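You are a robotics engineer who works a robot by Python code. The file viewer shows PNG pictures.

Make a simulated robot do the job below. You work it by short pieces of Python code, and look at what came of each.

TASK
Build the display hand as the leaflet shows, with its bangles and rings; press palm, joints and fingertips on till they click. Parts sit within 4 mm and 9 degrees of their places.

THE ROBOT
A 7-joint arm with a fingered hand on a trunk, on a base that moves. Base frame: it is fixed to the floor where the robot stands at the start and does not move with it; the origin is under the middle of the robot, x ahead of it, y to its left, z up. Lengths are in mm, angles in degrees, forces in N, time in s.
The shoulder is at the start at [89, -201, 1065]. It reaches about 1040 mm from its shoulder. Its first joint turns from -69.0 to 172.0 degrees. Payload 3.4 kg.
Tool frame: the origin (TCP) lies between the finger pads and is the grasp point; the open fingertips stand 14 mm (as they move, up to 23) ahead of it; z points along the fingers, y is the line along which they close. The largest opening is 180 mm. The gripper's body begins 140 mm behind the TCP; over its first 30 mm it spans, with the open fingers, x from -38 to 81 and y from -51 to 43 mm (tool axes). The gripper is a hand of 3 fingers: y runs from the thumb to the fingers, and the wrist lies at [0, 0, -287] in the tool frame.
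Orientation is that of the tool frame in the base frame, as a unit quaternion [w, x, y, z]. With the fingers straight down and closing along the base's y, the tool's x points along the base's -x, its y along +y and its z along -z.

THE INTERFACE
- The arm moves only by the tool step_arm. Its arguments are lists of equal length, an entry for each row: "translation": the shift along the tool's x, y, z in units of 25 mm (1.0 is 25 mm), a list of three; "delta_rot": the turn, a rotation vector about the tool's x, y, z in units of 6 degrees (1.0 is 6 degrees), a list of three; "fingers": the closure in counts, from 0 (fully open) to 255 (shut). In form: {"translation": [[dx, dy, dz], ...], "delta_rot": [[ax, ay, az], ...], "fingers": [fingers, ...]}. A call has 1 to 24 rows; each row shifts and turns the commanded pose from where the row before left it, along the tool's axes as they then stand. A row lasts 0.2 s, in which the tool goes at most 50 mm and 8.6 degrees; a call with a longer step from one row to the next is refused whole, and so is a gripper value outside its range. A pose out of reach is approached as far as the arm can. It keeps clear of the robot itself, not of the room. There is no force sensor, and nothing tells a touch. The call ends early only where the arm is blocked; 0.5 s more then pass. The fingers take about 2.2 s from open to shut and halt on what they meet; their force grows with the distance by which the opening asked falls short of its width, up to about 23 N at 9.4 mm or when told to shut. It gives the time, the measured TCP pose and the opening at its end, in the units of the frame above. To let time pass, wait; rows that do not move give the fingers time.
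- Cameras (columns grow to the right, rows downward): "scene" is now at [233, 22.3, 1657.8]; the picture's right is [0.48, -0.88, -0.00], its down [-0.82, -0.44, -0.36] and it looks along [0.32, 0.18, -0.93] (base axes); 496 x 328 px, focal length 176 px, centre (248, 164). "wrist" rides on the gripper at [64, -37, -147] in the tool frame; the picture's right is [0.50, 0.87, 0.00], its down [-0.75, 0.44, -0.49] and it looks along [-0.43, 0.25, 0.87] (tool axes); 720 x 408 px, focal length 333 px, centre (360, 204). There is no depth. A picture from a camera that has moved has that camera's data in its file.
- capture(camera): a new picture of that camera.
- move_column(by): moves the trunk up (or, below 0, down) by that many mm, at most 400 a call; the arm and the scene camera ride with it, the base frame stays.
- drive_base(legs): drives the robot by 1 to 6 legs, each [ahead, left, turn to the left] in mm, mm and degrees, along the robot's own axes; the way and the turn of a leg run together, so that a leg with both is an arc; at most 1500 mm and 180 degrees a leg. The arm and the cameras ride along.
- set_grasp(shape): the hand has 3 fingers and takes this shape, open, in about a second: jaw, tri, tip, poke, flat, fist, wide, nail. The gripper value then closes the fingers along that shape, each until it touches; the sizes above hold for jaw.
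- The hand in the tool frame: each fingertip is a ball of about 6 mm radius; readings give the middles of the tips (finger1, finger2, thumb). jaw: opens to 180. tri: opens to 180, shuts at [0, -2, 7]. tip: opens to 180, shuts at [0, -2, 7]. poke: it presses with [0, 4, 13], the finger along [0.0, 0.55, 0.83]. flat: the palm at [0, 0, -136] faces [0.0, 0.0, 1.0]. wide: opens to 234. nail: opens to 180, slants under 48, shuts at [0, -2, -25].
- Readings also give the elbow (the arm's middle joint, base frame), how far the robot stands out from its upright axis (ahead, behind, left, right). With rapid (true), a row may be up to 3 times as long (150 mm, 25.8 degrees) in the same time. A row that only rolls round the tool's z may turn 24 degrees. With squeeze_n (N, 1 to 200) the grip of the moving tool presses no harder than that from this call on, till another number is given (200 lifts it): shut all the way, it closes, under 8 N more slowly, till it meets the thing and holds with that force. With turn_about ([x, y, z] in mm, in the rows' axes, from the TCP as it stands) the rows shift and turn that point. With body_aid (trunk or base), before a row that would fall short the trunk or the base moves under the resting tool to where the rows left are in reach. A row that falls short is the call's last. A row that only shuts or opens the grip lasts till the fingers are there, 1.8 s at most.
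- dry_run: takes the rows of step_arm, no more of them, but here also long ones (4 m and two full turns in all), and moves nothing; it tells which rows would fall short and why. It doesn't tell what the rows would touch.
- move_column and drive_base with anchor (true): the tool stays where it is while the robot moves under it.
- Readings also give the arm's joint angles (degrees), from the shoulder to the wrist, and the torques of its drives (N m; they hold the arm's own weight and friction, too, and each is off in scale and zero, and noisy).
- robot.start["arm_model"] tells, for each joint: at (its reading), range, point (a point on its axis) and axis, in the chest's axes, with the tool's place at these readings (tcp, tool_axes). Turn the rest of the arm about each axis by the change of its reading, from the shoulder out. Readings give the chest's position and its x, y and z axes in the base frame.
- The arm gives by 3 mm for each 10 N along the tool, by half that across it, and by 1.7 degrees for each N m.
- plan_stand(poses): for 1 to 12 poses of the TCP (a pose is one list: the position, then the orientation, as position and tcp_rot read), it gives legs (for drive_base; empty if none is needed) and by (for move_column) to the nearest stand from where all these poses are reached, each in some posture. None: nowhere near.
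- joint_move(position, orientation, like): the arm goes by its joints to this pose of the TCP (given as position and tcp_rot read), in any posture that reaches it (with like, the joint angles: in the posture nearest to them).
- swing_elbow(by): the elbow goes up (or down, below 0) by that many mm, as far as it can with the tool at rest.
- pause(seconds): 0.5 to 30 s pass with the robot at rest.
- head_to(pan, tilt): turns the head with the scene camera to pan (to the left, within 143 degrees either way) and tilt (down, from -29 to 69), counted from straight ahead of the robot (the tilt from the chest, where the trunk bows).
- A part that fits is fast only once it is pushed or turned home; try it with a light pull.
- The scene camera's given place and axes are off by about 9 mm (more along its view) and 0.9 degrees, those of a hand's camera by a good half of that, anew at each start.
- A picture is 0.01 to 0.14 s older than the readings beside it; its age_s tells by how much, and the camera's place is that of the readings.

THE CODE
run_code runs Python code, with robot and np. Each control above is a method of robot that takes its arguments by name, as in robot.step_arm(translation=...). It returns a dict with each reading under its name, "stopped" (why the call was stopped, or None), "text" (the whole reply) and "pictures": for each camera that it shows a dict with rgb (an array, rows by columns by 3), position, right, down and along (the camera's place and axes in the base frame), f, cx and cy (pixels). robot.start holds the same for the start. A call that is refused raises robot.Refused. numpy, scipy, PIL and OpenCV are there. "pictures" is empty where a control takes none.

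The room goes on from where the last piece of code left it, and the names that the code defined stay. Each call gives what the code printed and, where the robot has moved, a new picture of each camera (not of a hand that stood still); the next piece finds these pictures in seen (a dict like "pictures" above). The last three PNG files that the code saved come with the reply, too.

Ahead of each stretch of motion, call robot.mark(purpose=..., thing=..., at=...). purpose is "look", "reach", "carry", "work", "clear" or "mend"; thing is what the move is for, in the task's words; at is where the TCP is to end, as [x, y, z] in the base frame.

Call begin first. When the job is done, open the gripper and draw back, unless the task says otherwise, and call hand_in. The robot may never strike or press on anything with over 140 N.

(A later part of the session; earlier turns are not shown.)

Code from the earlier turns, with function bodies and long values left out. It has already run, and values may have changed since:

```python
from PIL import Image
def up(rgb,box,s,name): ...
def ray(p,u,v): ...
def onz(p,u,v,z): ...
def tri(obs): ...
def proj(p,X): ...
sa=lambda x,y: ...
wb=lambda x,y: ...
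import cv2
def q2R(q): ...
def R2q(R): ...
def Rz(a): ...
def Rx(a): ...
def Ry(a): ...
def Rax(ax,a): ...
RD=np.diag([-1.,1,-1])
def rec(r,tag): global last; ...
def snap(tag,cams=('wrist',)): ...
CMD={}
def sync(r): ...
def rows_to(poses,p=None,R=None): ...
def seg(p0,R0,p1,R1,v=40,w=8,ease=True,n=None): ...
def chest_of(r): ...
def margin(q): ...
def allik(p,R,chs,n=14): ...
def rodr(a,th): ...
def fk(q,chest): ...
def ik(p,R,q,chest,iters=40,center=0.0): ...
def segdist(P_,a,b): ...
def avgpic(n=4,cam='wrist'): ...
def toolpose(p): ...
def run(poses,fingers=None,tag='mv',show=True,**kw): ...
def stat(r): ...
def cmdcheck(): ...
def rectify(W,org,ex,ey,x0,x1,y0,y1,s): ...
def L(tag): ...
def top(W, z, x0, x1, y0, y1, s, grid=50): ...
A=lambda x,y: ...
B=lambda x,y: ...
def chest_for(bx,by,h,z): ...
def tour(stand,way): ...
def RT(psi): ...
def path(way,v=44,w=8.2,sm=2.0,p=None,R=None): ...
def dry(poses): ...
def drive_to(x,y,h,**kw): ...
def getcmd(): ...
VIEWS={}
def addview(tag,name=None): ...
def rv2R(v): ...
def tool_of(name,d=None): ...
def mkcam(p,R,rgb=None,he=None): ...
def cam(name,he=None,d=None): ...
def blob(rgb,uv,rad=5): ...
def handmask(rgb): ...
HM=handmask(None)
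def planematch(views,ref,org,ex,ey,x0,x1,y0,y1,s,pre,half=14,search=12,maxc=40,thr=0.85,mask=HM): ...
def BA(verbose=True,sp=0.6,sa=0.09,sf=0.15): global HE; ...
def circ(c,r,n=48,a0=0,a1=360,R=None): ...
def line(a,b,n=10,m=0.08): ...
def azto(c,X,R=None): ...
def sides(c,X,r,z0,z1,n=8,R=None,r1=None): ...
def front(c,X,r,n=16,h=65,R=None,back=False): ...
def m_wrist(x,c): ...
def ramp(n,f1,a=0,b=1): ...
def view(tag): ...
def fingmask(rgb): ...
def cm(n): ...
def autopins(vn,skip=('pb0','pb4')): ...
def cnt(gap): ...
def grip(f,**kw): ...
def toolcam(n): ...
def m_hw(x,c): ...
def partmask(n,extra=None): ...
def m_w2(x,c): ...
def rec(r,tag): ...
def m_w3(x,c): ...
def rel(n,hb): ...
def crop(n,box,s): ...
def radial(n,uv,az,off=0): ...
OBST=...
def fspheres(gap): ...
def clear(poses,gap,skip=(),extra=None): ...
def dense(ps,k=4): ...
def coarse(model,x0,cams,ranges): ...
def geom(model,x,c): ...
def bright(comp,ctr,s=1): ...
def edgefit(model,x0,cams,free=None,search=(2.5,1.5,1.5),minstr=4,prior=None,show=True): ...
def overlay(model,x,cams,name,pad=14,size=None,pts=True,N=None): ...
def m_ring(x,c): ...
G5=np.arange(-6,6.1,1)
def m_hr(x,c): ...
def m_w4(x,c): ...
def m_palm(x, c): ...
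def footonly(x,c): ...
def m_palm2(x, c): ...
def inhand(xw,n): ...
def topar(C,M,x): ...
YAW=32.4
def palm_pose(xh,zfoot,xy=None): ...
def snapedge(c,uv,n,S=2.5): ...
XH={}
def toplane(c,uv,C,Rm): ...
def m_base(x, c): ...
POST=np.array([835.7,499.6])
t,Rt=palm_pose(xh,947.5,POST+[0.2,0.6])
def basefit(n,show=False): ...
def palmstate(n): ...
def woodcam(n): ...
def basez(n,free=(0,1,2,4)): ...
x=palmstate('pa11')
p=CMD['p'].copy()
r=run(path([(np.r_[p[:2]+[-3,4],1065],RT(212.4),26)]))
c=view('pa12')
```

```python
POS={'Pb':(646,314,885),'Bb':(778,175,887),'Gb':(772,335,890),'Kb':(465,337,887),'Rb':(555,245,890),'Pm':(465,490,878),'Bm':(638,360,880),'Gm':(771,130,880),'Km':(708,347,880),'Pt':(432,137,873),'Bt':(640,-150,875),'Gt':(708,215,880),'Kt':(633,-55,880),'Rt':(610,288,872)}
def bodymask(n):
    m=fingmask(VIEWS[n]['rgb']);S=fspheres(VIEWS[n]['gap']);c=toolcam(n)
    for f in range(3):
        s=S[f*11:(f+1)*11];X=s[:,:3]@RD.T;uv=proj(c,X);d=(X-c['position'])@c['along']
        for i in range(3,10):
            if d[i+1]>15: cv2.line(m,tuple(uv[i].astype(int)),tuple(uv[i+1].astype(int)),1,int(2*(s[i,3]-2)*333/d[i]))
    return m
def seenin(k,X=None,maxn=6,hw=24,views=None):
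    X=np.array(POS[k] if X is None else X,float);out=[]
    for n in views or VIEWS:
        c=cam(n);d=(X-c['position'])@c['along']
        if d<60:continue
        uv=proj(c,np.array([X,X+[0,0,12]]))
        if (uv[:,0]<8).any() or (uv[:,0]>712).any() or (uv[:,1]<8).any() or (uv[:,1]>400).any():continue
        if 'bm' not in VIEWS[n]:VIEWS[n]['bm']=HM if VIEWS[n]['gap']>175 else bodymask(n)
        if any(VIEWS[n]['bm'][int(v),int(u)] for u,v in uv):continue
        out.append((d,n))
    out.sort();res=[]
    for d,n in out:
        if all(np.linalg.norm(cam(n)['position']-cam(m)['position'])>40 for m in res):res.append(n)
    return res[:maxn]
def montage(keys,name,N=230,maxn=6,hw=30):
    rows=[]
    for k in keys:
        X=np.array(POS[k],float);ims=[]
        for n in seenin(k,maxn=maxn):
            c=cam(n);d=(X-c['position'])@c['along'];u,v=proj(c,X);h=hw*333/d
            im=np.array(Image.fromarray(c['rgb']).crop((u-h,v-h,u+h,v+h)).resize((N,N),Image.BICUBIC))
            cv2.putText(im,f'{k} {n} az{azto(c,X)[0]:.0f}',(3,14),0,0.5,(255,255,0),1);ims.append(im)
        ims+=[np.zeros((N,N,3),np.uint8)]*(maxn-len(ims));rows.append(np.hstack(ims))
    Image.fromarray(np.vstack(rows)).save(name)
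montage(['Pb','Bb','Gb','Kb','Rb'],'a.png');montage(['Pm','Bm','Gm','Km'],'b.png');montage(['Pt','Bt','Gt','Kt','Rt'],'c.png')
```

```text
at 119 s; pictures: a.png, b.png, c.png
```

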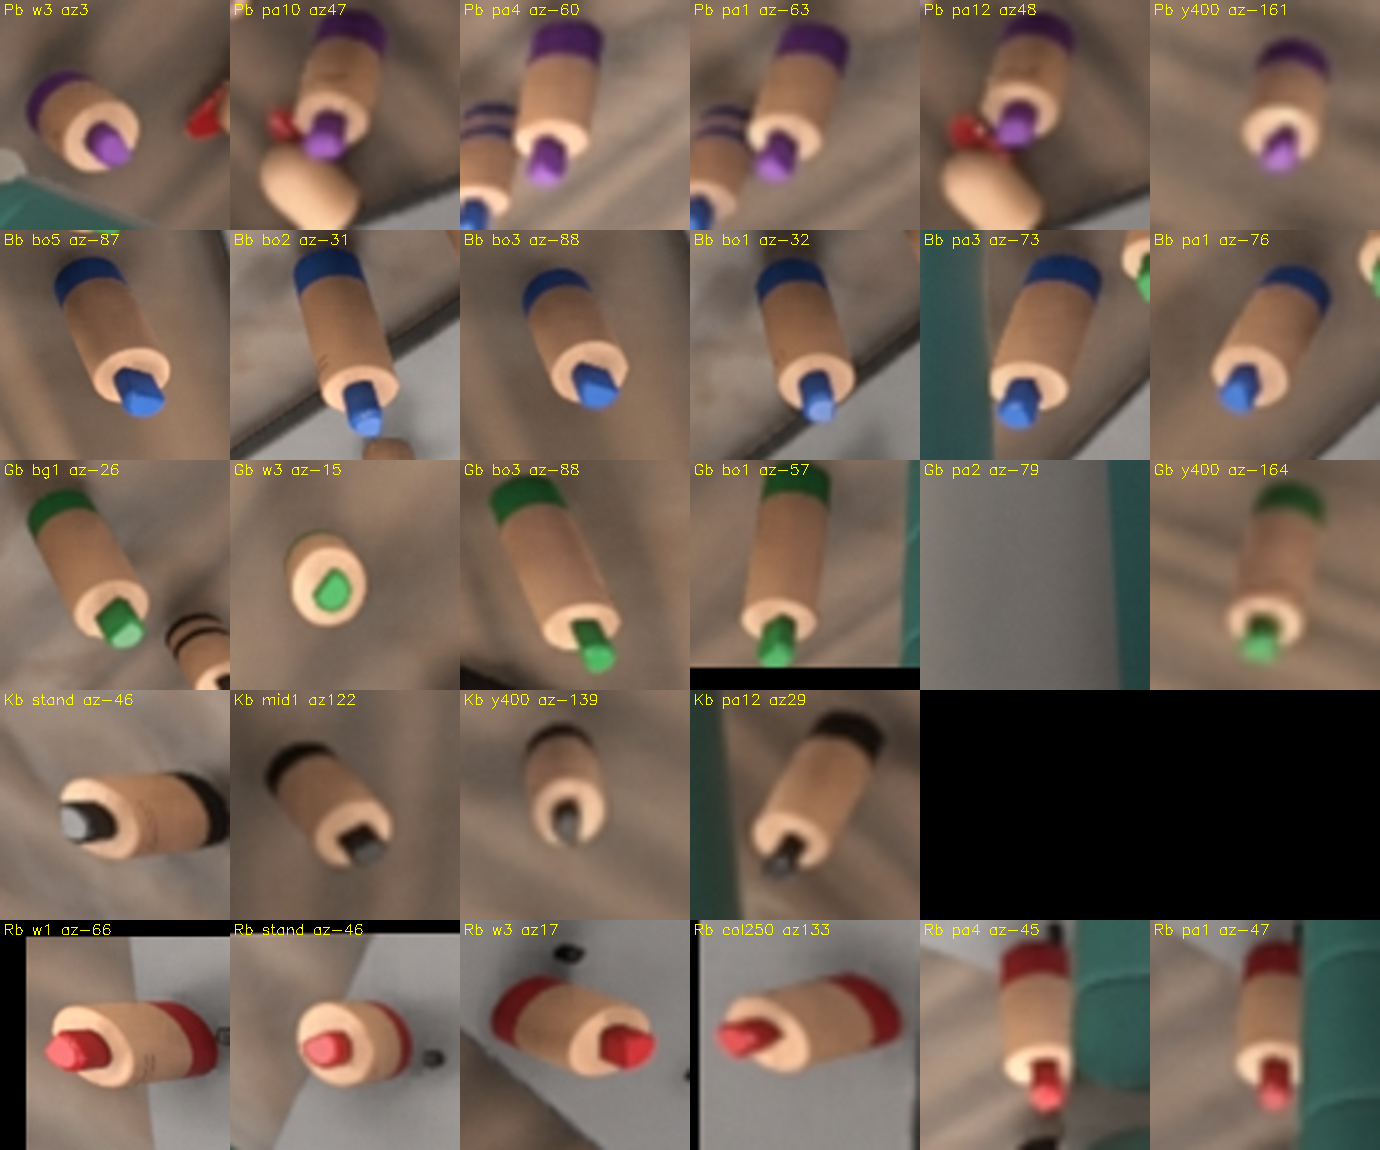

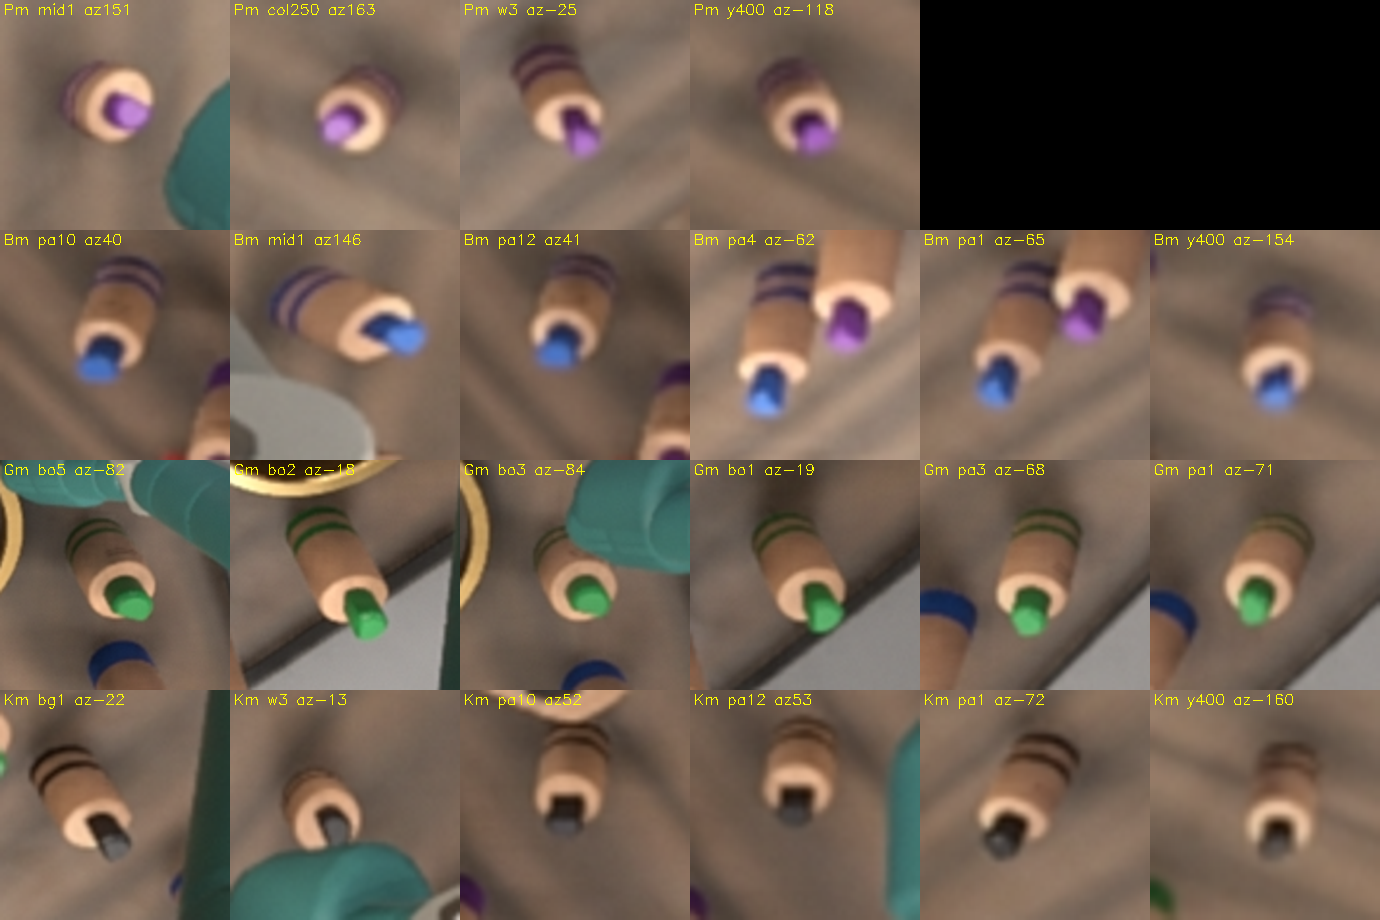

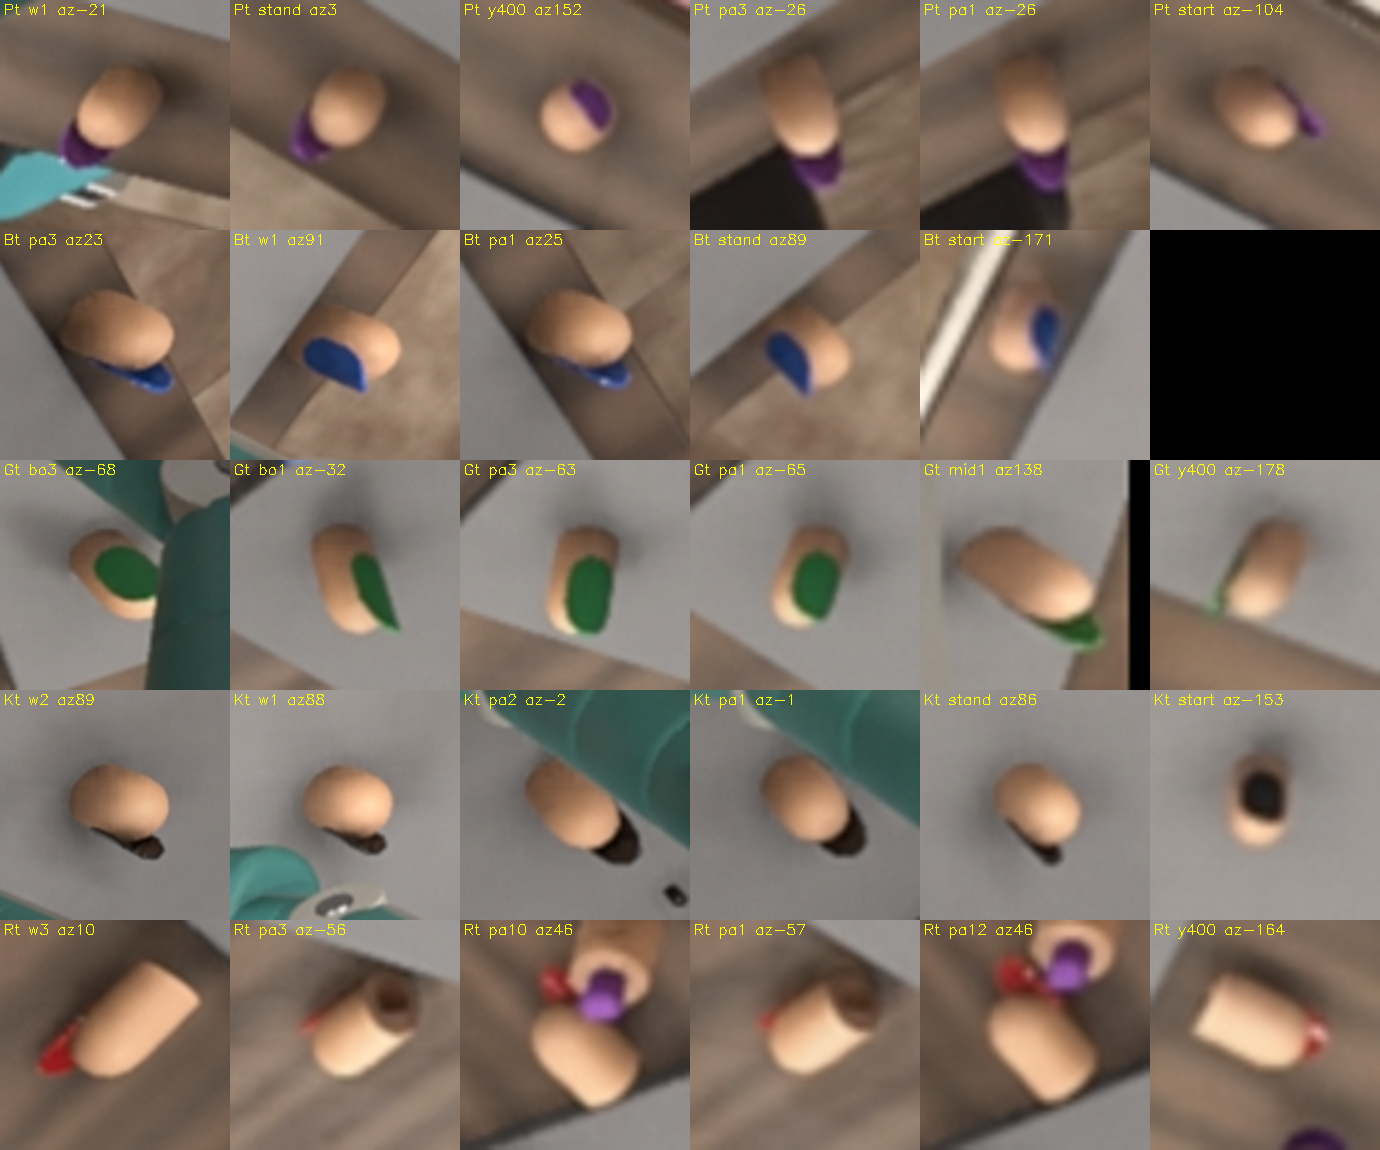

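```python
from scipy.spatial import ConvexHull
PEG=np.array([4.5,2.3,9.0,0.8])   # radius, flat distance, height, chamfer
def Dpts(r,fd,n=15):
    a=np.arccos(-fd/r);t=np.linspace(-a,a,n);return np.c_[r*np.cos(t),r*np.sin(t),0*t]     # +x = front
def Rpart(x): return rv2R([x[4],x[5],0])@Rz(x[3])
def pegpts(x,peg):
    r,fd,h,ch=peg;L_=np.vstack([Dpts(r,fd),Dpts(r,fd)+[0,0,h-ch],Dpts(r-ch,fd-ch*.6)+[0,0,h]]);return x[:3]+L_@Rpart(x).T
def freeze(c,P_,n=44):
    uv=proj(c,P_);v=ConvexHull(uv).vertices;w=np.roll(v,-1);l=np.linalg.norm(uv[w]-uv[v],axis=1);cs_=np.r_[0,np.cumsum(l)]
    s=(np.arange(n)+.5)/n*cs_[-1];k=np.searchsorted(cs_,s)-1;return v[k],w[k],((s-cs_[k])/l[k])[:,None]
def hullcomp(P_,fr):
    a,b,t=fr;T_=P_[b]-P_[a];return P_[a]+T_*t,T_/np.linalg.norm(T_,axis=1)[:,None]
def m_joint(x,c):
    # x: cx,cy,ztop,facing,tiltx,tilty,rb,H,(peg 4),(per-view du,dv ...)
    peg=x[8:12];R=Rpart(x);C=x[:3].copy()
    if 'vi' in c:
        C=C+c['right']*x[12+2*c['vi']]+c['down']*x[13+2*c['vi']];x=np.r_[C,x[3:]]
    P_=pegpts(x,peg);out=[hullcomp(P_,c['fr'] if 'fr' in c else freeze(c,P_))]
    az,D=azto(c,C,R)
    if not c.get('pegonly'):
        out.append(bright(circ(C,x[6],26,az-125,az+125,R),C))
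        if not c.get('nobody'):
            out+=sides(c,C,x[6],-x[7]+2,-4,7,R)+[front(c,C-R@[0,0,x[7]],x[6],8,55,R)]
    return out
def fitjoint(x0,cams,free,perview=False,it=3,search=(2,1.5),show=True,sig=0.7):
    x=np.array(x0[:12],float);free=list(free);prior=None
    if perview:
        cams=[{**c,'vi':i} for i,c in enumerate(cams)];x=np.r_[x,np.zeros(2*len(cams))];free+=list(range(12,len(x)));prior=lambda x:x[12:]*0.3/sig
    for i in range(it):
        cs=[]
        for c in cams:
            xx=x.copy()
            if 'vi' in c: xx[:3]+=c['right']*x[12+2*c['vi']]+c['down']*x[13+2*c['vi']]
            cs.append({**c,'fr':freeze(c,pegpts(xx,x[8:12]))})
        x=edgefit(m_joint,x,cs,free=free,search=search if i==0 else (1.25,),prior=prior,show=show and i==it-1)
    return x,cs
def score(model,x,cams,S=1.25):
    sc=0
    for c in cams:
        uv,n,pol=geom(model,x,c);_,off,G=snapedge(c,uv,n,S);sc+=(np.clip(G/40,0,1)*np.exp(-(off/0.4)**2)).mean()
    return sc/len(cams)
def findyaw(x0,cams,free=(0,1,3),step=30,perview=False):
    res=[]
    for f in range(0,360,step):
        x=np.array(x0,float);x[3]=f;x,cs=fitjoint(x,cams,free,perview=perview,it=2,show=False)
        res.append((score(m_joint,x,[{**c,'pegonly':1} for c in cs]),x[3]%360,x))
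    res.sort(key=lambda a:-a[0]);print('  ',[(round(a[0],2),round(a[1])) for a in res[:7]]);return res[0][2]
def m_top(x,c):
    C=x[:3];R=Rpart(x);az,D=azto(c,C,R);return [bright(circ(C,x[6],26,az-125,az+125,R),C)]
# blue base joint: best seen
cs=[cm(n) for n in('bo5','bo2','bo3','bo1','pa3','pa1')]
x0=np.r_[778,175,901,0,0,0,9,39,PEG]
x=coarse(m_top,x0,cs,{0:G5/2,1:G5/2,2:np.arange(-5,5.1,1)});print(x)
x=findyaw(x,cs,free=(0,1,2,3,10),perview=True)
xBb,cs2=fitjoint(x,cs,[0,1,2,3,6,7,8,9,10],perview=True);overlay(m_joint,xBb,cs2[:3],'a.png',pad=5);overlay(m_joint,xBb,cs2[3:],'b.png',pad=5)
```

```text
[777.5 175.  899.    0.    0.    0.    9.   39.    4.5   2.3   9.    0.8]
   [(np.float64(0.74), 44), (np.float64(0.73), 44), (np.float64(0.51), 38), (np.float64(0.51), 70), (np.float64(0.46), 102), (np.float64(0.43), 229), (np.float64(0.42), 225)]
code97:5: RuntimeWarning: invalid value encountered in arccos
  a=np.arccos(-fd/r);t=np.linspace(-a,a,n);return np.c_[r*np.cos(t),r*np.sin(t),0*t]     # +x = front
fit [777.22, 174.96, 899.66, 45.91, 0.0, 0.0, 9.34, 37.33, 4.51, 2.37, 9.22, 0.8, -1.0, -0.43, 3.04, 0.33, 0.04, 0.41, -0.15, 0.05, 0.79, 0.52, 0.16, -0.12] sd [0.69, 0.99, 1.05, 1.13, 0.07, 0.25, 0.05, 0.07, 0.12, 0.63, 0.59, 0.82, 0.57, 0.69, 0.52, 0.73, 0.47, 0.66, 0.5, 0.61, 0.49] n ['90/92', '40/92', '91/92', '90/92', '85/92', '91/92'] mad 0.15
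at 119 s; pictures: a.png, b.png
```

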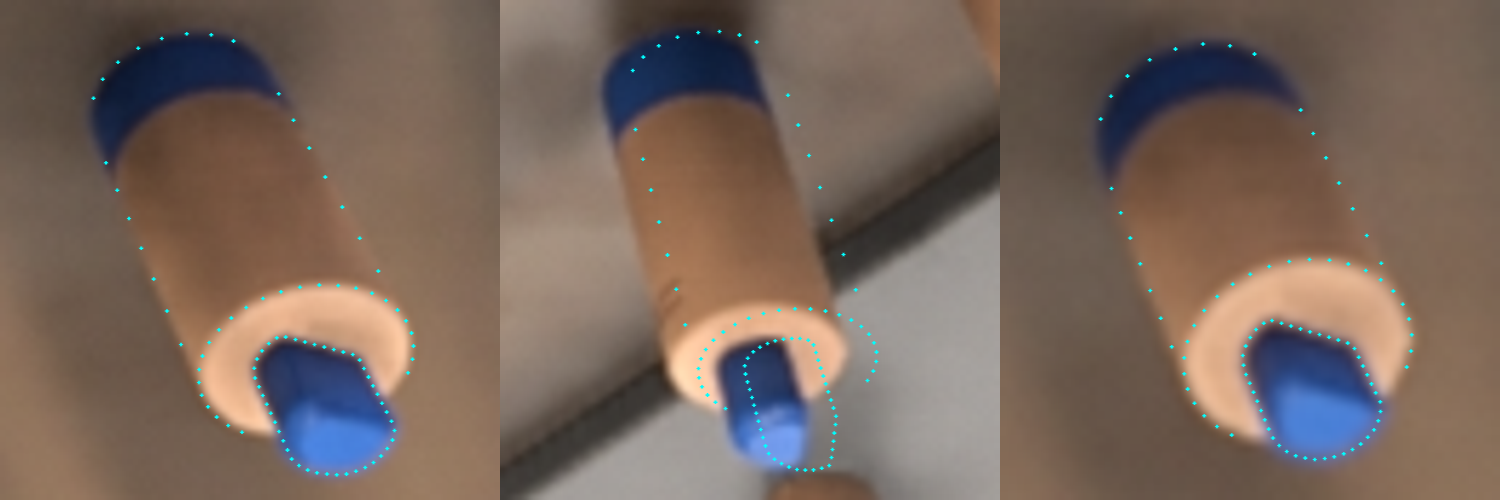

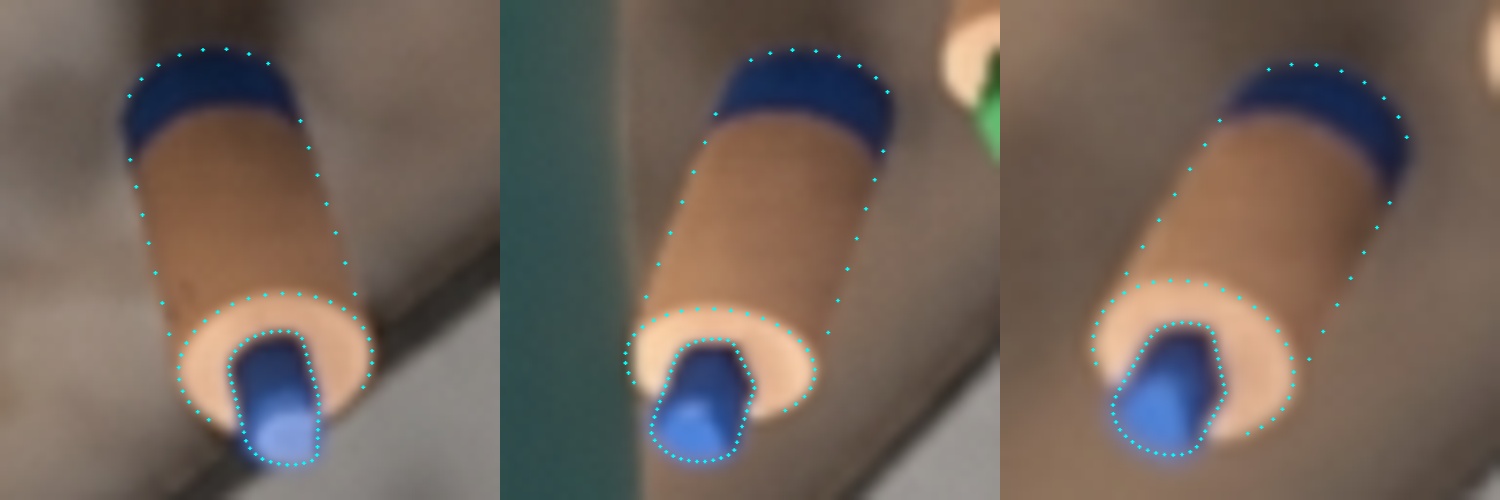

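```python
PEG=np.array([4.5,2.33,9.15,0.8])
def Dpts(r,fd,n=15):
    a=np.arccos(np.clip(-fd/r,-1,1));t=np.linspace(-a,a,n);return np.c_[r*np.cos(t),r*np.sin(t),0*t]
def shifted(c,x):
    def m(y,c_): return m_top(np.r_[x[:3]+c['right']*y[0]+c['down']*y[1],x[3:]],c_)
    y=coarse(m,[0,0],[c],{0:np.arange(-2.5,2.6,.5),1:np.arange(-2.5,2.6,.5)});y=edgefit(m,y,[c],search=(1.25,),show=False)
    return {**c,'position':c['position']-c['right']*y[0]-c['down']*y[1]},y
def locate(k,views,z0,zb,rb=9.2,tilt=False):
    cs=[cm(n) for n in views];x=np.r_[POS[k][:2],z0,0,0,0,rb,z0-zb,PEG]
    x=coarse(m_top,x,cs,{0:np.arange(-6,6.1,1.2),1:np.arange(-6,6.1,1.2),2:np.arange(-6,6.1,1.5)})
    for it in range(2):
        sh=[shifted(c,x) for c in cs]
        x[:3],_=tri([(c,*proj(s[0],x[:3])) for c,s in zip(cs,sh)])
    cs=[shifted(c,x)[0] for c in cs];x[7]=x[2]-zb
    x=findyaw(x,cs,free=(0,1,3))
    x,cs2=fitjoint(x,cs,[0,1,2,3,6,7]+([4,5] if tilt else []),show=False)
    print(k,views,np.round(x[:8],1).tolist());return x,cs2
JX={};ims=[]
for k,views,z0,zb in [('Pb',['w3','pa10','pa4','pa1','y400'],892,862),('Gb',['bg1','w3','bo3','y400'],903,862),('Kb',['stand','mid1','y400','pa12'],899,862),('Rb',['w1','stand','w3','col250','pa4'],899,868),('Pm',['mid1','col250','w3','y400'],881,862),('Bm',['pa10','mid1','pa4','y400'],886,862),('Gm',['bo5','bo2','bo1','pa3','pa1'],887,862),('Km',['bg1','pa10','pa1','y400'],886,862)]:
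    JX[k],cs2=locate(k,views,z0,zb,tilt=k=='Rb');ims.append(overlay(m_joint,JX[k],cs2[:4],None,pad=4,N=330))
JX['Bb']=xBb[:12].copy()
Image.fromarray(np.vstack(ims[:4])).save('a.png');Image.fromarray(np.vstack(ims[4:])).save('b.png')
```

```text
[(np.float64(0.51), 73), (np.float64(0.5), 73), (np.float64(0.49), 72), (np.float64(0.46), 100), (np.float64(0.42), 345), (np.float64(0.42), 350), (np.float64(0.42), 128)]
Pb ['w3', 'pa10', 'pa4', 'pa1', 'y400'] [647.2, 319.7, 890.1, 72.8, 0.0, 0.0, 9.5, 27.8]
   [(np.float64(0.45), 179), (np.float64(0.45), 174), (np.float64(0.44), 183), (np.float64(0.33), 130), (np.float64(0.32), 23), (np.float64(0.32), 55), (np.float64(0.32), 354)]
Gb ['bg1', 'w3', 'bo3', 'y400'] [775.4, 339.0, 901.5, 179.5, 0.0, 0.0, 9.3, 39.8]
   [(np.float64(0.49), 299), (np.float64(0.49), 297), (np.float64(0.46), 295), (np.float64(0.44), 303), (np.float64(0.41), 325), (np.float64(0.38), 344), (np.float64(0.33), 180)]
Kb ['stand', 'mid1', 'y400', 'pa12'] [463.8, 333.9, 896.4, 294.7, 0.0, 0.0, 9.4, 34.4]
   [(np.float64(0.53), 237), (np.float64(0.52), 238), (np.float64(0.43), 223), (np.float64(0.36), 323), (np.float64(0.35), 333), (np.float64(0.34), 287), (np.float64(0.34), 191)]
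Rb ['w1', 'stand', 'w3', 'col250', 'pa4'] [553.5, 243.7, 898.5, 236.8, -0.2, 0.1, 9.3, 28.8]
   [(np.float64(0.52), 233), (np.float64(0.52), 231), (np.float64(0.49), 221), (np.float64(0.45), 240), (np.float64(0.4), 93), (np.float64(0.39), 86), (np.float64(0.39), 257)]
Pm ['mid1', 'col250', 'w3', 'y400'] [465.8, 491.6, 878.1, 236.5, 0.0, 0.0, 8.3, 17.3]
   [(np.float64(0.71), 60), (np.float64(0.7), 59), (np.float64(0.7), 59), (np.float64(0.62), 78), (np.float64(0.53), 33), (np.float64(0.5), 181), (np.float64(0.5), 178)]
Bm ['pa10', 'mid1', 'pa4', 'y400'] [641.5, 365.3, 885.0, 57.6, 0.0, 0.0, 8.5, 23.0]
   [(np.float64(0.32), 230), (np.float64(0.3), 232), (np.float64(0.26), 266), (np.float64(0.24), 23), (np.float64(0.24), 178), (np.float64(0.23), 327), (np.float64(0.23), 295)]
Gm ['bo5', 'bo2', 'bo1', 'pa3', 'pa1'] [770.9, 130.5, 887.3, 229.1, 0.0, 0.0, 8.4, 24.8]
   [(np.float64(0.41), 234), (np.float64(0.4), 235), (np.float64(0.4), 250), (np.float64(0.39), 251), (np.float64(0.38), 230), (np.float64(0.37), 330), (np.float64(0.37), 89)]
Km ['bg1', 'pa10', 'pa1', 'y400'] [710.2, 352.9, 882.6, 237.2, 0.0, 0.0, 8.4, 20.8]
at 119 s; pictures: a.png, b.png
```

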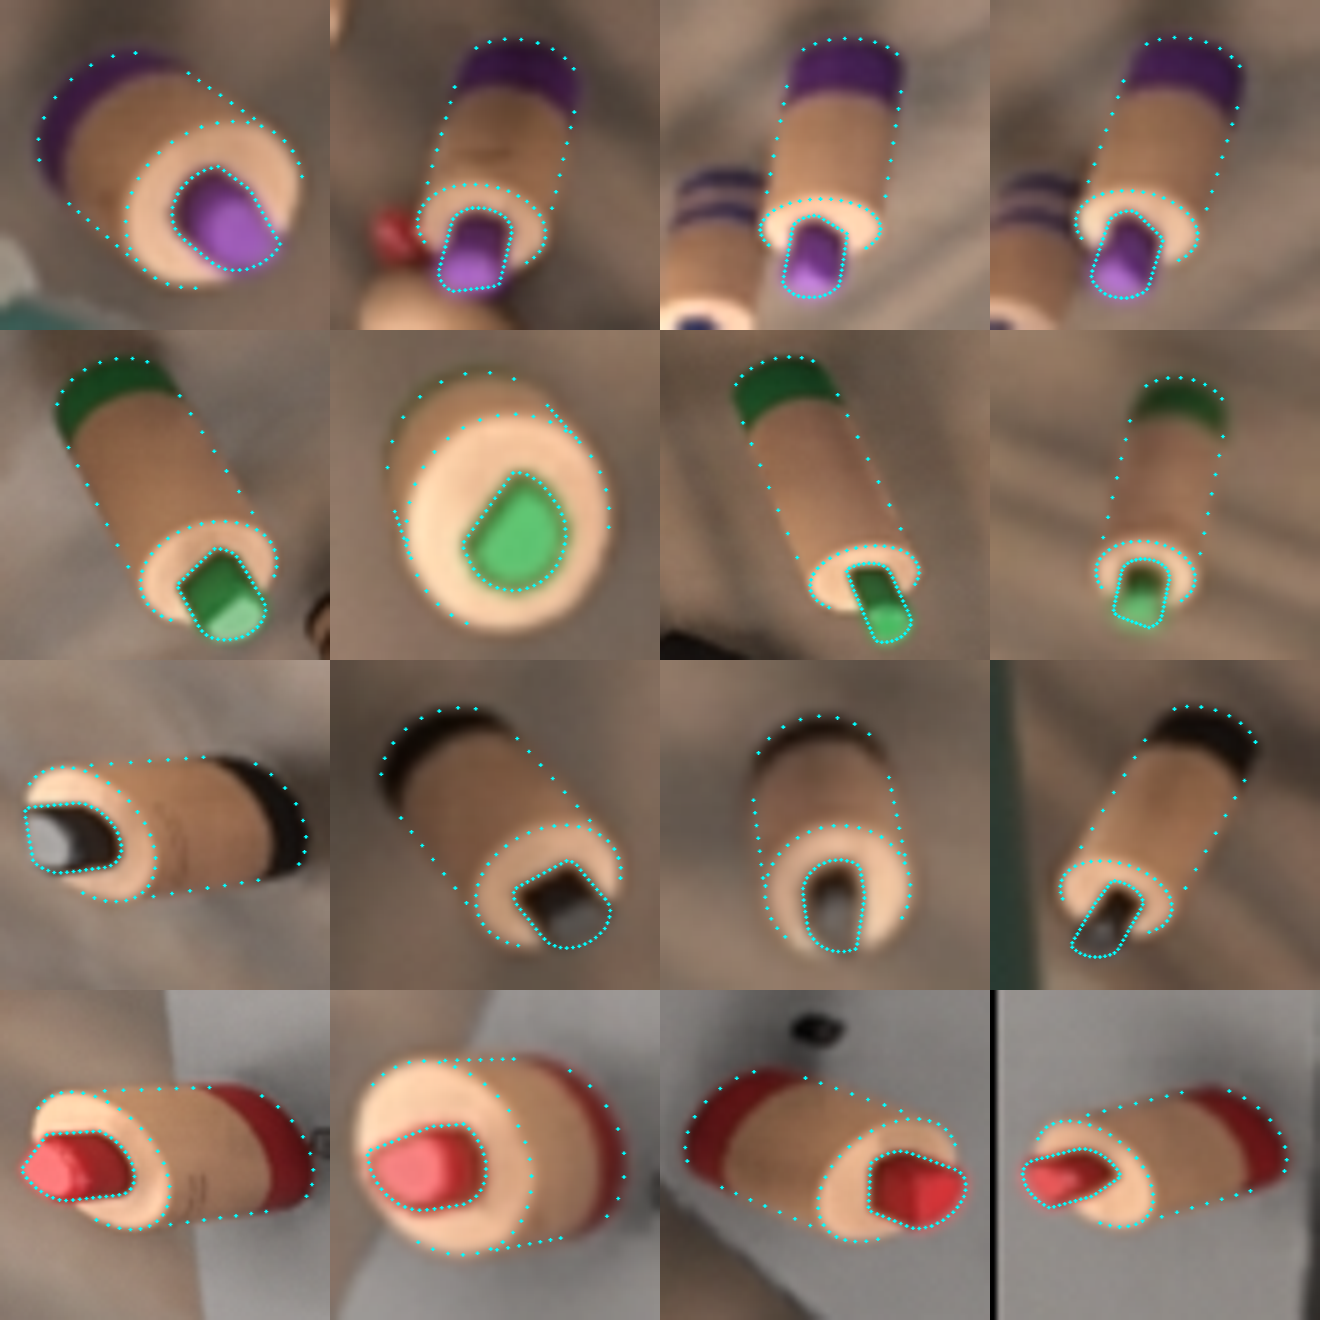

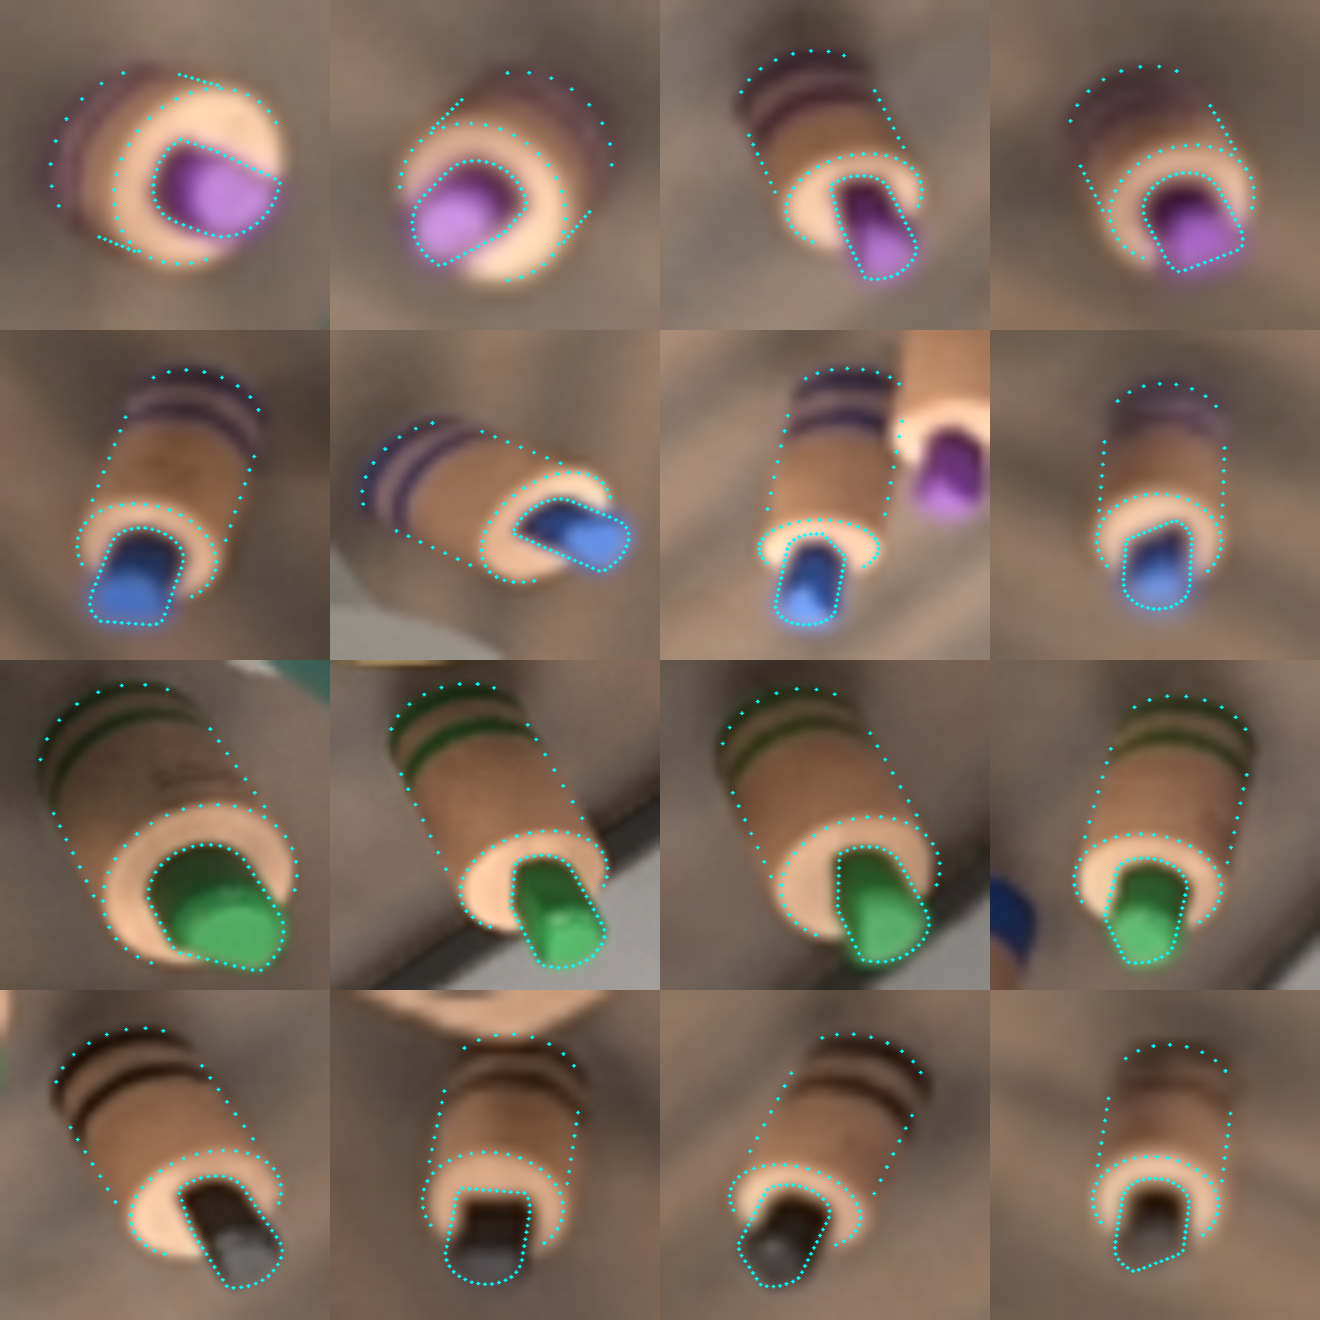

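```python
FRONT=YAW-90+360;ZP=1015.2
def seat(k):
    s={'P':36.2,'B':12.05,'G':-12.05,'K':-36.2,'R':-67.0}[k[0]];return POST+s*np.array([np.cos(np.radians(YAW)),np.sin(np.radians(YAW))])
for k,x in JX.items(): OBST[k]=[(x[0],x[1],x[6],x[2]),(x[0],x[1],4.5,x[2]+9.2)]
del OBST['palm'];del OBST['hand']
ud=np.array([np.cos(np.radians(YAW)),np.sin(np.radians(YAW))])
OBST['palm']=[(*(POST+s*ud),15,ZP) for s in(-38,-25,-12,0,12,25,38)]+[(*seat('R'),14,ZP-42)]
for k in 'PBGK':OBST['peg'+k]=[(*seat(k),4.5,ZP+9.2)]
OBST['Rt']=[(611,280,9,881),(610,295,9,881)]
k='Pb';x=JX[k]
for pp in (62.4,77,92.4,107,122.4,137):
    ps_=pp+x[3]-FRONT
    print(pp,ps_%360,clear([(np.r_[x[:2],x[2]-2+d],RT(ps_)) for d in(0,10,20)],36,skip=[k]),clear([(np.r_[seat(k),ZP+x[7]-2],RT(pp))],15))
pp=107;psi=(pp+x[3]-FRONT)%360
way=[(np.array([760,420,1050]),RT(222)),(np.r_[x[:2],x[2]+50],RT(psi)),(np.r_[x[:2],x[2]-2],RT(psi)),(np.r_[x[:2],x[2]+50],RT(psi)),(np.array([770,430,1060]),RT(160)),(np.r_[seat(k),1070],RT(pp)),(np.r_[seat(k),1025],RT(pp))]
print(dry(path(way)),last['trunk travel left (down, up)'])
```

```text
62.4 192.82821220690406 [((-3.4, 0), 'Bm'), ((-1.5, 0), 'Rt'), ((34.5, 0), 'Km')] [((5.1, 0), 'pegB'), ((8.2, 0), 'pegP'), ((12.8, 0), 'palm')]
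77 207.42821220690405 [((0.8, 0), 'Bm'), ((2.6, 0), 'Rt'), ((27.8, 0), 'Km')] [((5.7, 0), 'pegB'), ((8.2, 0), 'pegP'), ((12.8, 0), 'palm')]
92.4 222.82821220690406 [((8.0, 0), 'Bm'), ((9.6, 0), 'Rt'), ((22.7, 0), 'Km')] [((7.6, 0), 'pegB'), ((8.2, 0), 'pegP'), ((12.8, 0), 'palm')]
107 237.42821220690405 [((15.8, 0), 'Bm'), ((16.6, 0), 'Rt'), ((21.0, 0), 'Km')] [((8.2, 0), 'pegP'), ((10.3, 0), 'pegB'), ((12.8, 0), 'palm')]
122.4 252.82821220690406 [((15.4, 0), 'Rt'), ((17.9, 0), 'Bm'), ((22.8, 0), 'Km')] [((8.2, 0), 'pegP'), ((12.8, 0), 'palm'), ((13.7, 0), 'pegB')]
137 267.42821220690405 [((8.1, 0), 'Rt'), ((10.1, 0), 'Bm'), ((27.5, 0), 'Km')] [((8.2, 0), 'pegP'), ((10.4, 0), 'pegB'), ((12.8, 0), 'palm')]
every row is in reach [-425.0, 117.0]
at 119 s; pictures: scene, wrist
```

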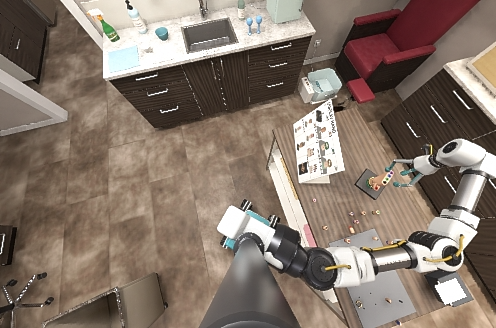

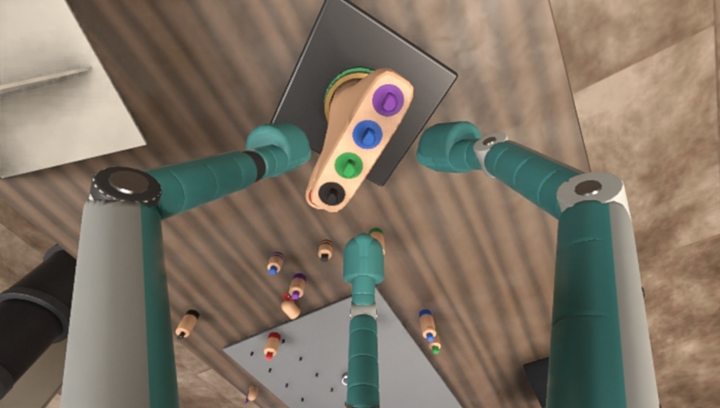

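```python
def hoverfit(k,n,free=(0,1,3)):
    c=cm(n);x=JX[k].copy();x=coarse(m_top,x,[c],{0:np.arange(-4,4.1,.8),1:np.arange(-4,4.1,.8)})
    x,cs=fitjoint(x,[c],free,it=4);return x,cs
robot.mark(purpose='reach',thing='purple base joint',at=[647,320,888])
k='Pb';x=JX[k];psi=240
ps=path([(np.array([745,415,1050]),RT(224)),(np.r_[x[:2],x[2]+70],RT(psi)),(np.r_[x[:2],x[2]+32],RT(psi),25)]);print(clear(dense(ps),62,skip=[]))
r=run(ps,cnt(38));c=view('Pb1')
x,cs=hoverfit(k,'Pb1');overlay(m_joint,x,cs,'a.png',pad=12);print(tool_of('Pb1')[0]-CMD['p'],r['fingertips'])
```

```text
[((27.2, 43), 'Km'), ((30.1, 11), 'pegK'), ((30.4, 8), 'pegG')]
t 122.2 pos [645.8, 317.3, 922.1] err [-1.39 -2.39 -0.01] ang [ 0.   0.  -0.1] gap 37.4 q [63.7, 96.1, -81.3, 106.9, -93.0, 72.0, -91.4] chest [60.4, 403.5, 1316.3]
fit [646.04, 320.15, 890.11, 77.04, 0.0, 0.0, 9.47, 27.84, 4.5, 2.33, 9.15, 0.8] sd [0.09, 0.08, 2.71] n ['89/92'] mad 0.33
[-1.66 -2.28  0.38] [[22.0, 13.6, 6.5], [-21.5, 13.1, 7.4], [-0.3, -24.9, 6.9]]
at 122 s; pictures: scene, wrist, a.png
```

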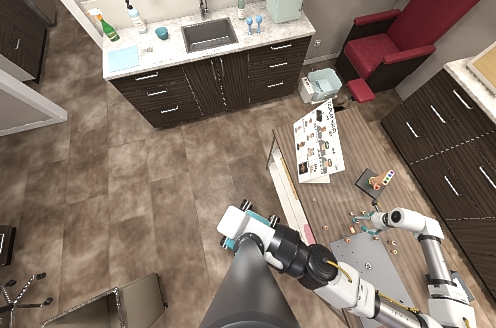

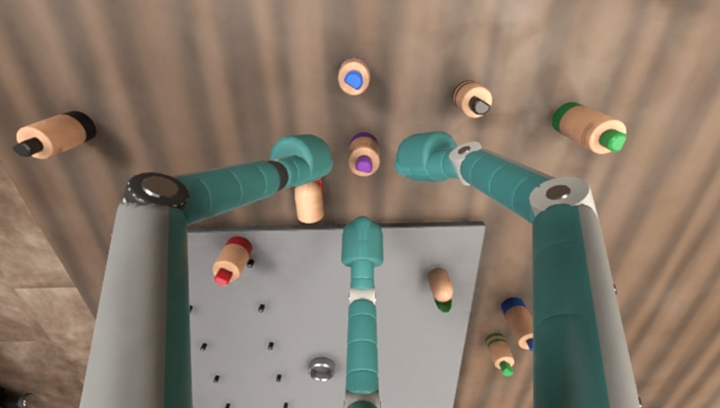

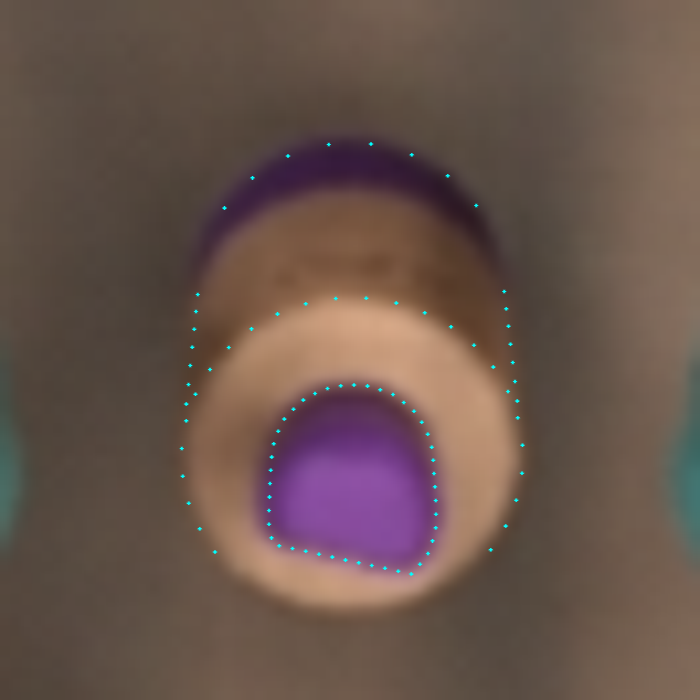

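```python
def view(tag,n=4):
    r=dict(last);r['pictures']={'wrist':avgpic(n)};rec(r,tag);addview(tag);return cam(tag)
def lum(c):
    y=c['rgb'].astype(np.float32)@np.float32([.299,.587,.114]);return {**c,'rgb':np.repeat(y[...,None],3,2),'col':c['rgb']}
c=view('Pb1');cl=lum(cm('Pb1'))
x1,cs=fitjoint(x,[cl],[0,1,3],it=3)
x2,cs=fitjoint(x1,[cl],[0,1,2,3,6,7,8,9,10],it=3)
im=overlay(m_joint,x2,[{**cs[0],'rgb':cl['rgb'].astype(np.uint8)}],'a.png',pad=6)
for kk in('Bm','Km','Gb','Kb','Rb'):
    xx=coarse(m_top,JX[kk],[cl],{0:np.arange(-4,4.1,.8),1:np.arange(-4,4.1,.8)});print(kk,np.round(JX[kk][:4],1),end=' ');xx,_=fitjoint(xx,[cl],[0,1,3,6,8,9,10],it=4)
```

```text
fit [646.05, 320.15, 890.11, 77.22, 0.0, 0.0, 9.47, 27.84, 4.5, 2.33, 9.15, 0.8] sd [0.08, 0.08, 2.55] n ['88/92'] mad 0.32
fit [645.97, 320.26, 890.25, 75.03, 0.0, 0.0, 9.14, 29.43, 4.71, 2.67, 8.75, 0.8] sd [1.7, 148.83, 365.62, 2.52, 18.27, 58.87, 9.41, 5.34, 15.91] n ['87/92'] mad 0.13
Bm [641.5 365.3 885.   57.6] code97:13: RuntimeWarning: invalid value encountered in divide
  a,b,t=fr;T_=P_[b]-P_[a];return P_[a]+T_*t,T_/np.linalg.norm(T_,axis=1)[:,None]
fit [640.26, 365.75, 884.98, 58.16, 0.0, 0.0, 8.41, 22.96, 4.76, 2.79, 8.06, 0.8] sd [0.05, 0.1, 1.89, 0.07, 0.08, 0.2, 1.42] n ['91/92'] mad 0.19
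Km [710.2 352.9 882.6 237.2] fit [708.92, 352.93, 882.62, 243.44, 0.0, 0.0, 8.29, 20.77, 4.7, 2.5, 7.45, 0.8] sd [0.08, 0.07, 1.45, 0.05, 0.09, 0.09, 0.43] n ['88/92'] mad 0.14
Gb [775.4 339.  901.5 179.5] fit [774.7, 339.16, 901.46, 175.6, 0.0, 0.0, 9.49, 39.76, 4.79, 3.06, 8.46, 0.8] sd [0.1, 0.06, 2.24, 0.1, 0.06, 0.32, 0.42] n ['88/92'] mad 0.15
Kb [463.8 333.9 896.4 294.7] fit [462.13, 333.34, 896.35, 294.61, 0.0, 0.0, 9.74, 34.41, 4.71, 2.56, 8.7, 0.8] sd [0.11, 0.06, 1.47, 0.07, 0.09, 0.1, 0.18] n ['89/92'] mad 0.11
Rb [553.5 243.7 898.5 236.8] fit [552.47, 243.74, 898.47, 237.22, -0.21, 0.07, 9.09, 28.82, 4.65, 1.56, 9.23, 0.8] sd [0.08, 0.13, 3.16, 0.1, 0.08, 0.19, 0.25] n ['90/92'] mad 0.12
at 122 s; pictures: a.png
```

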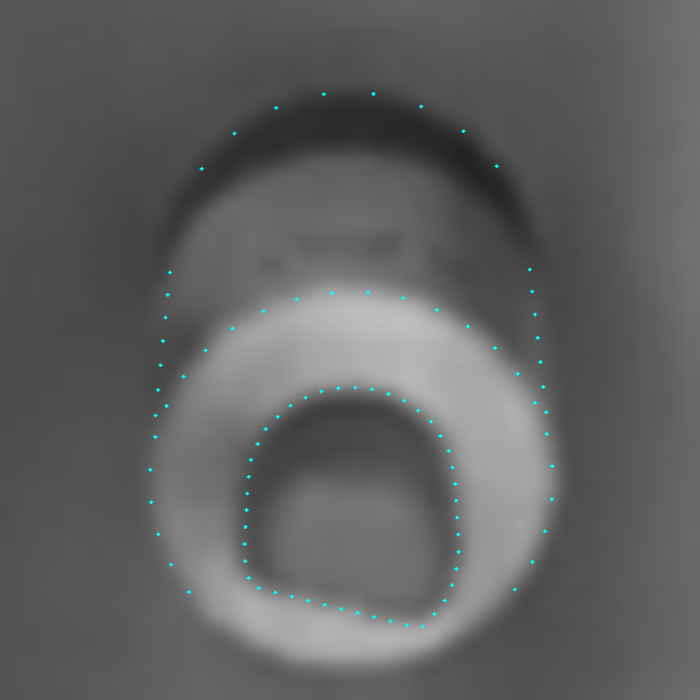

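```python
PEG=np.array([4.72,2.6,8.7,0.8])
for kk,xx in JX.items(): xx[8:12]=PEG;xx[6]=9.45 if kk[1]=='b' else 8.55
JX['Pb'][3]=75;JX['Km'][3]=241;JX['Gb'][3]=177;JX['Pb'][7]=28.5
def m_top(x,c):
    C=x[:3];R=Rpart(x);az,D=azto(c,C,R);return [bright(circ(C,x[6]-.3,26,az-125,az+125,R),C)]
def m_joint(x,c):
    R=Rpart(x);C=x[:3];P_=pegpts(x,x[8:12]);out=[hullcomp(P_,c['fr'] if 'fr' in c else freeze(c,P_))]
    if not c.get('pegonly'):
        out+=m_top(x,c)
        if not c.get('nobody'):
            if not c.get('noside'): out+=sides(c,C,x[6],-x[7]+2,-4,7,R)
            out+=[front(c,C-R@[0,0,x[7]],x[6]-.1,14,65,R)]
            if c.get('band'): out+=[bright(front(c,C-R@[0,0,x[7]-x[12]],x[6],14,65,R),C-R@[0,0,-20])]
    return out
def tohand(x,n):
    p,R=tool_of(n);Rl=RD@R.T;M=Rl@Rpart(x);z=M[:,2];ax=np.cross([0,0,1],z);v=ax/(np.linalg.norm(ax)+1e-12)*np.degrees(np.arcsin(np.linalg.norm(ax)));Y=rv2R(v).T@M
    return np.r_[Rl@(x[:3]-p),np.degrees(np.arctan2(Y[1,0],Y[0,0])),v[0],v[1],x[6:]]
x=JX['Pb'];t=np.r_[647.0,320.8,x[2]-2.5]-Rz(psi)@[0,.7,0]
r=run(path([(t,RT(psi))],v=12));r=grip(255,squeeze_n=14);c=view('Pb2')
xh=tohand(x,'Pb2');print(xh[:6]);tc={**lum(toolcam('Pb2')),'noside':1}
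xh=coarse(m_top,xh,[tc],{0:np.arange(-4,4.1,.6),1:np.arange(-4,4.1,.6)})
xh,cs=fitjoint(xh,[tc],[0,1,2,3,4,5],it=4);overlay(m_joint,xh,[{**cs[0],'rgb':c['rgb']}],'a.png',pad=25)
```

```text
t 123.6 pos [645.3, 319.9, 887.8] err [-1.09 -1.25  0.19] ang [ 0.    0.   -0.16] gap 37.4 q [61.0, 94.0, -83.3, 105.1, -94.6, 67.5, -90.8] chest [60.5, 403.6, 1316.3]
t 125.2 pos [645.3, 320.0, 887.8] err [-1.09 -1.15  0.19] ang [ 0.    0.   -0.16] gap 15.4 q [61.0, 94.0, -83.4, 105.1, -94.6, 67.5, -90.7] chest [60.4, 403.6, 1316.3]
tips [[11.9, 8.1, 7.1], [-11.3, 6.6, 6.2], [0.5, -11.6, 6.3]]
[  -0.62    1.52    1.87 -164.87    0.     -0.02]
fit [-0.43, 2.12, 3.69, -165.12, -1.32, -0.82, 9.45, 28.5, 4.72, 2.6, 8.7, 0.8] sd [0.42, 0.26, 0.96, 3.86, 0.46, 0.41] n ['59/84'] mad 0.10
at 125 s; pictures: scene, wrist, a.png
```

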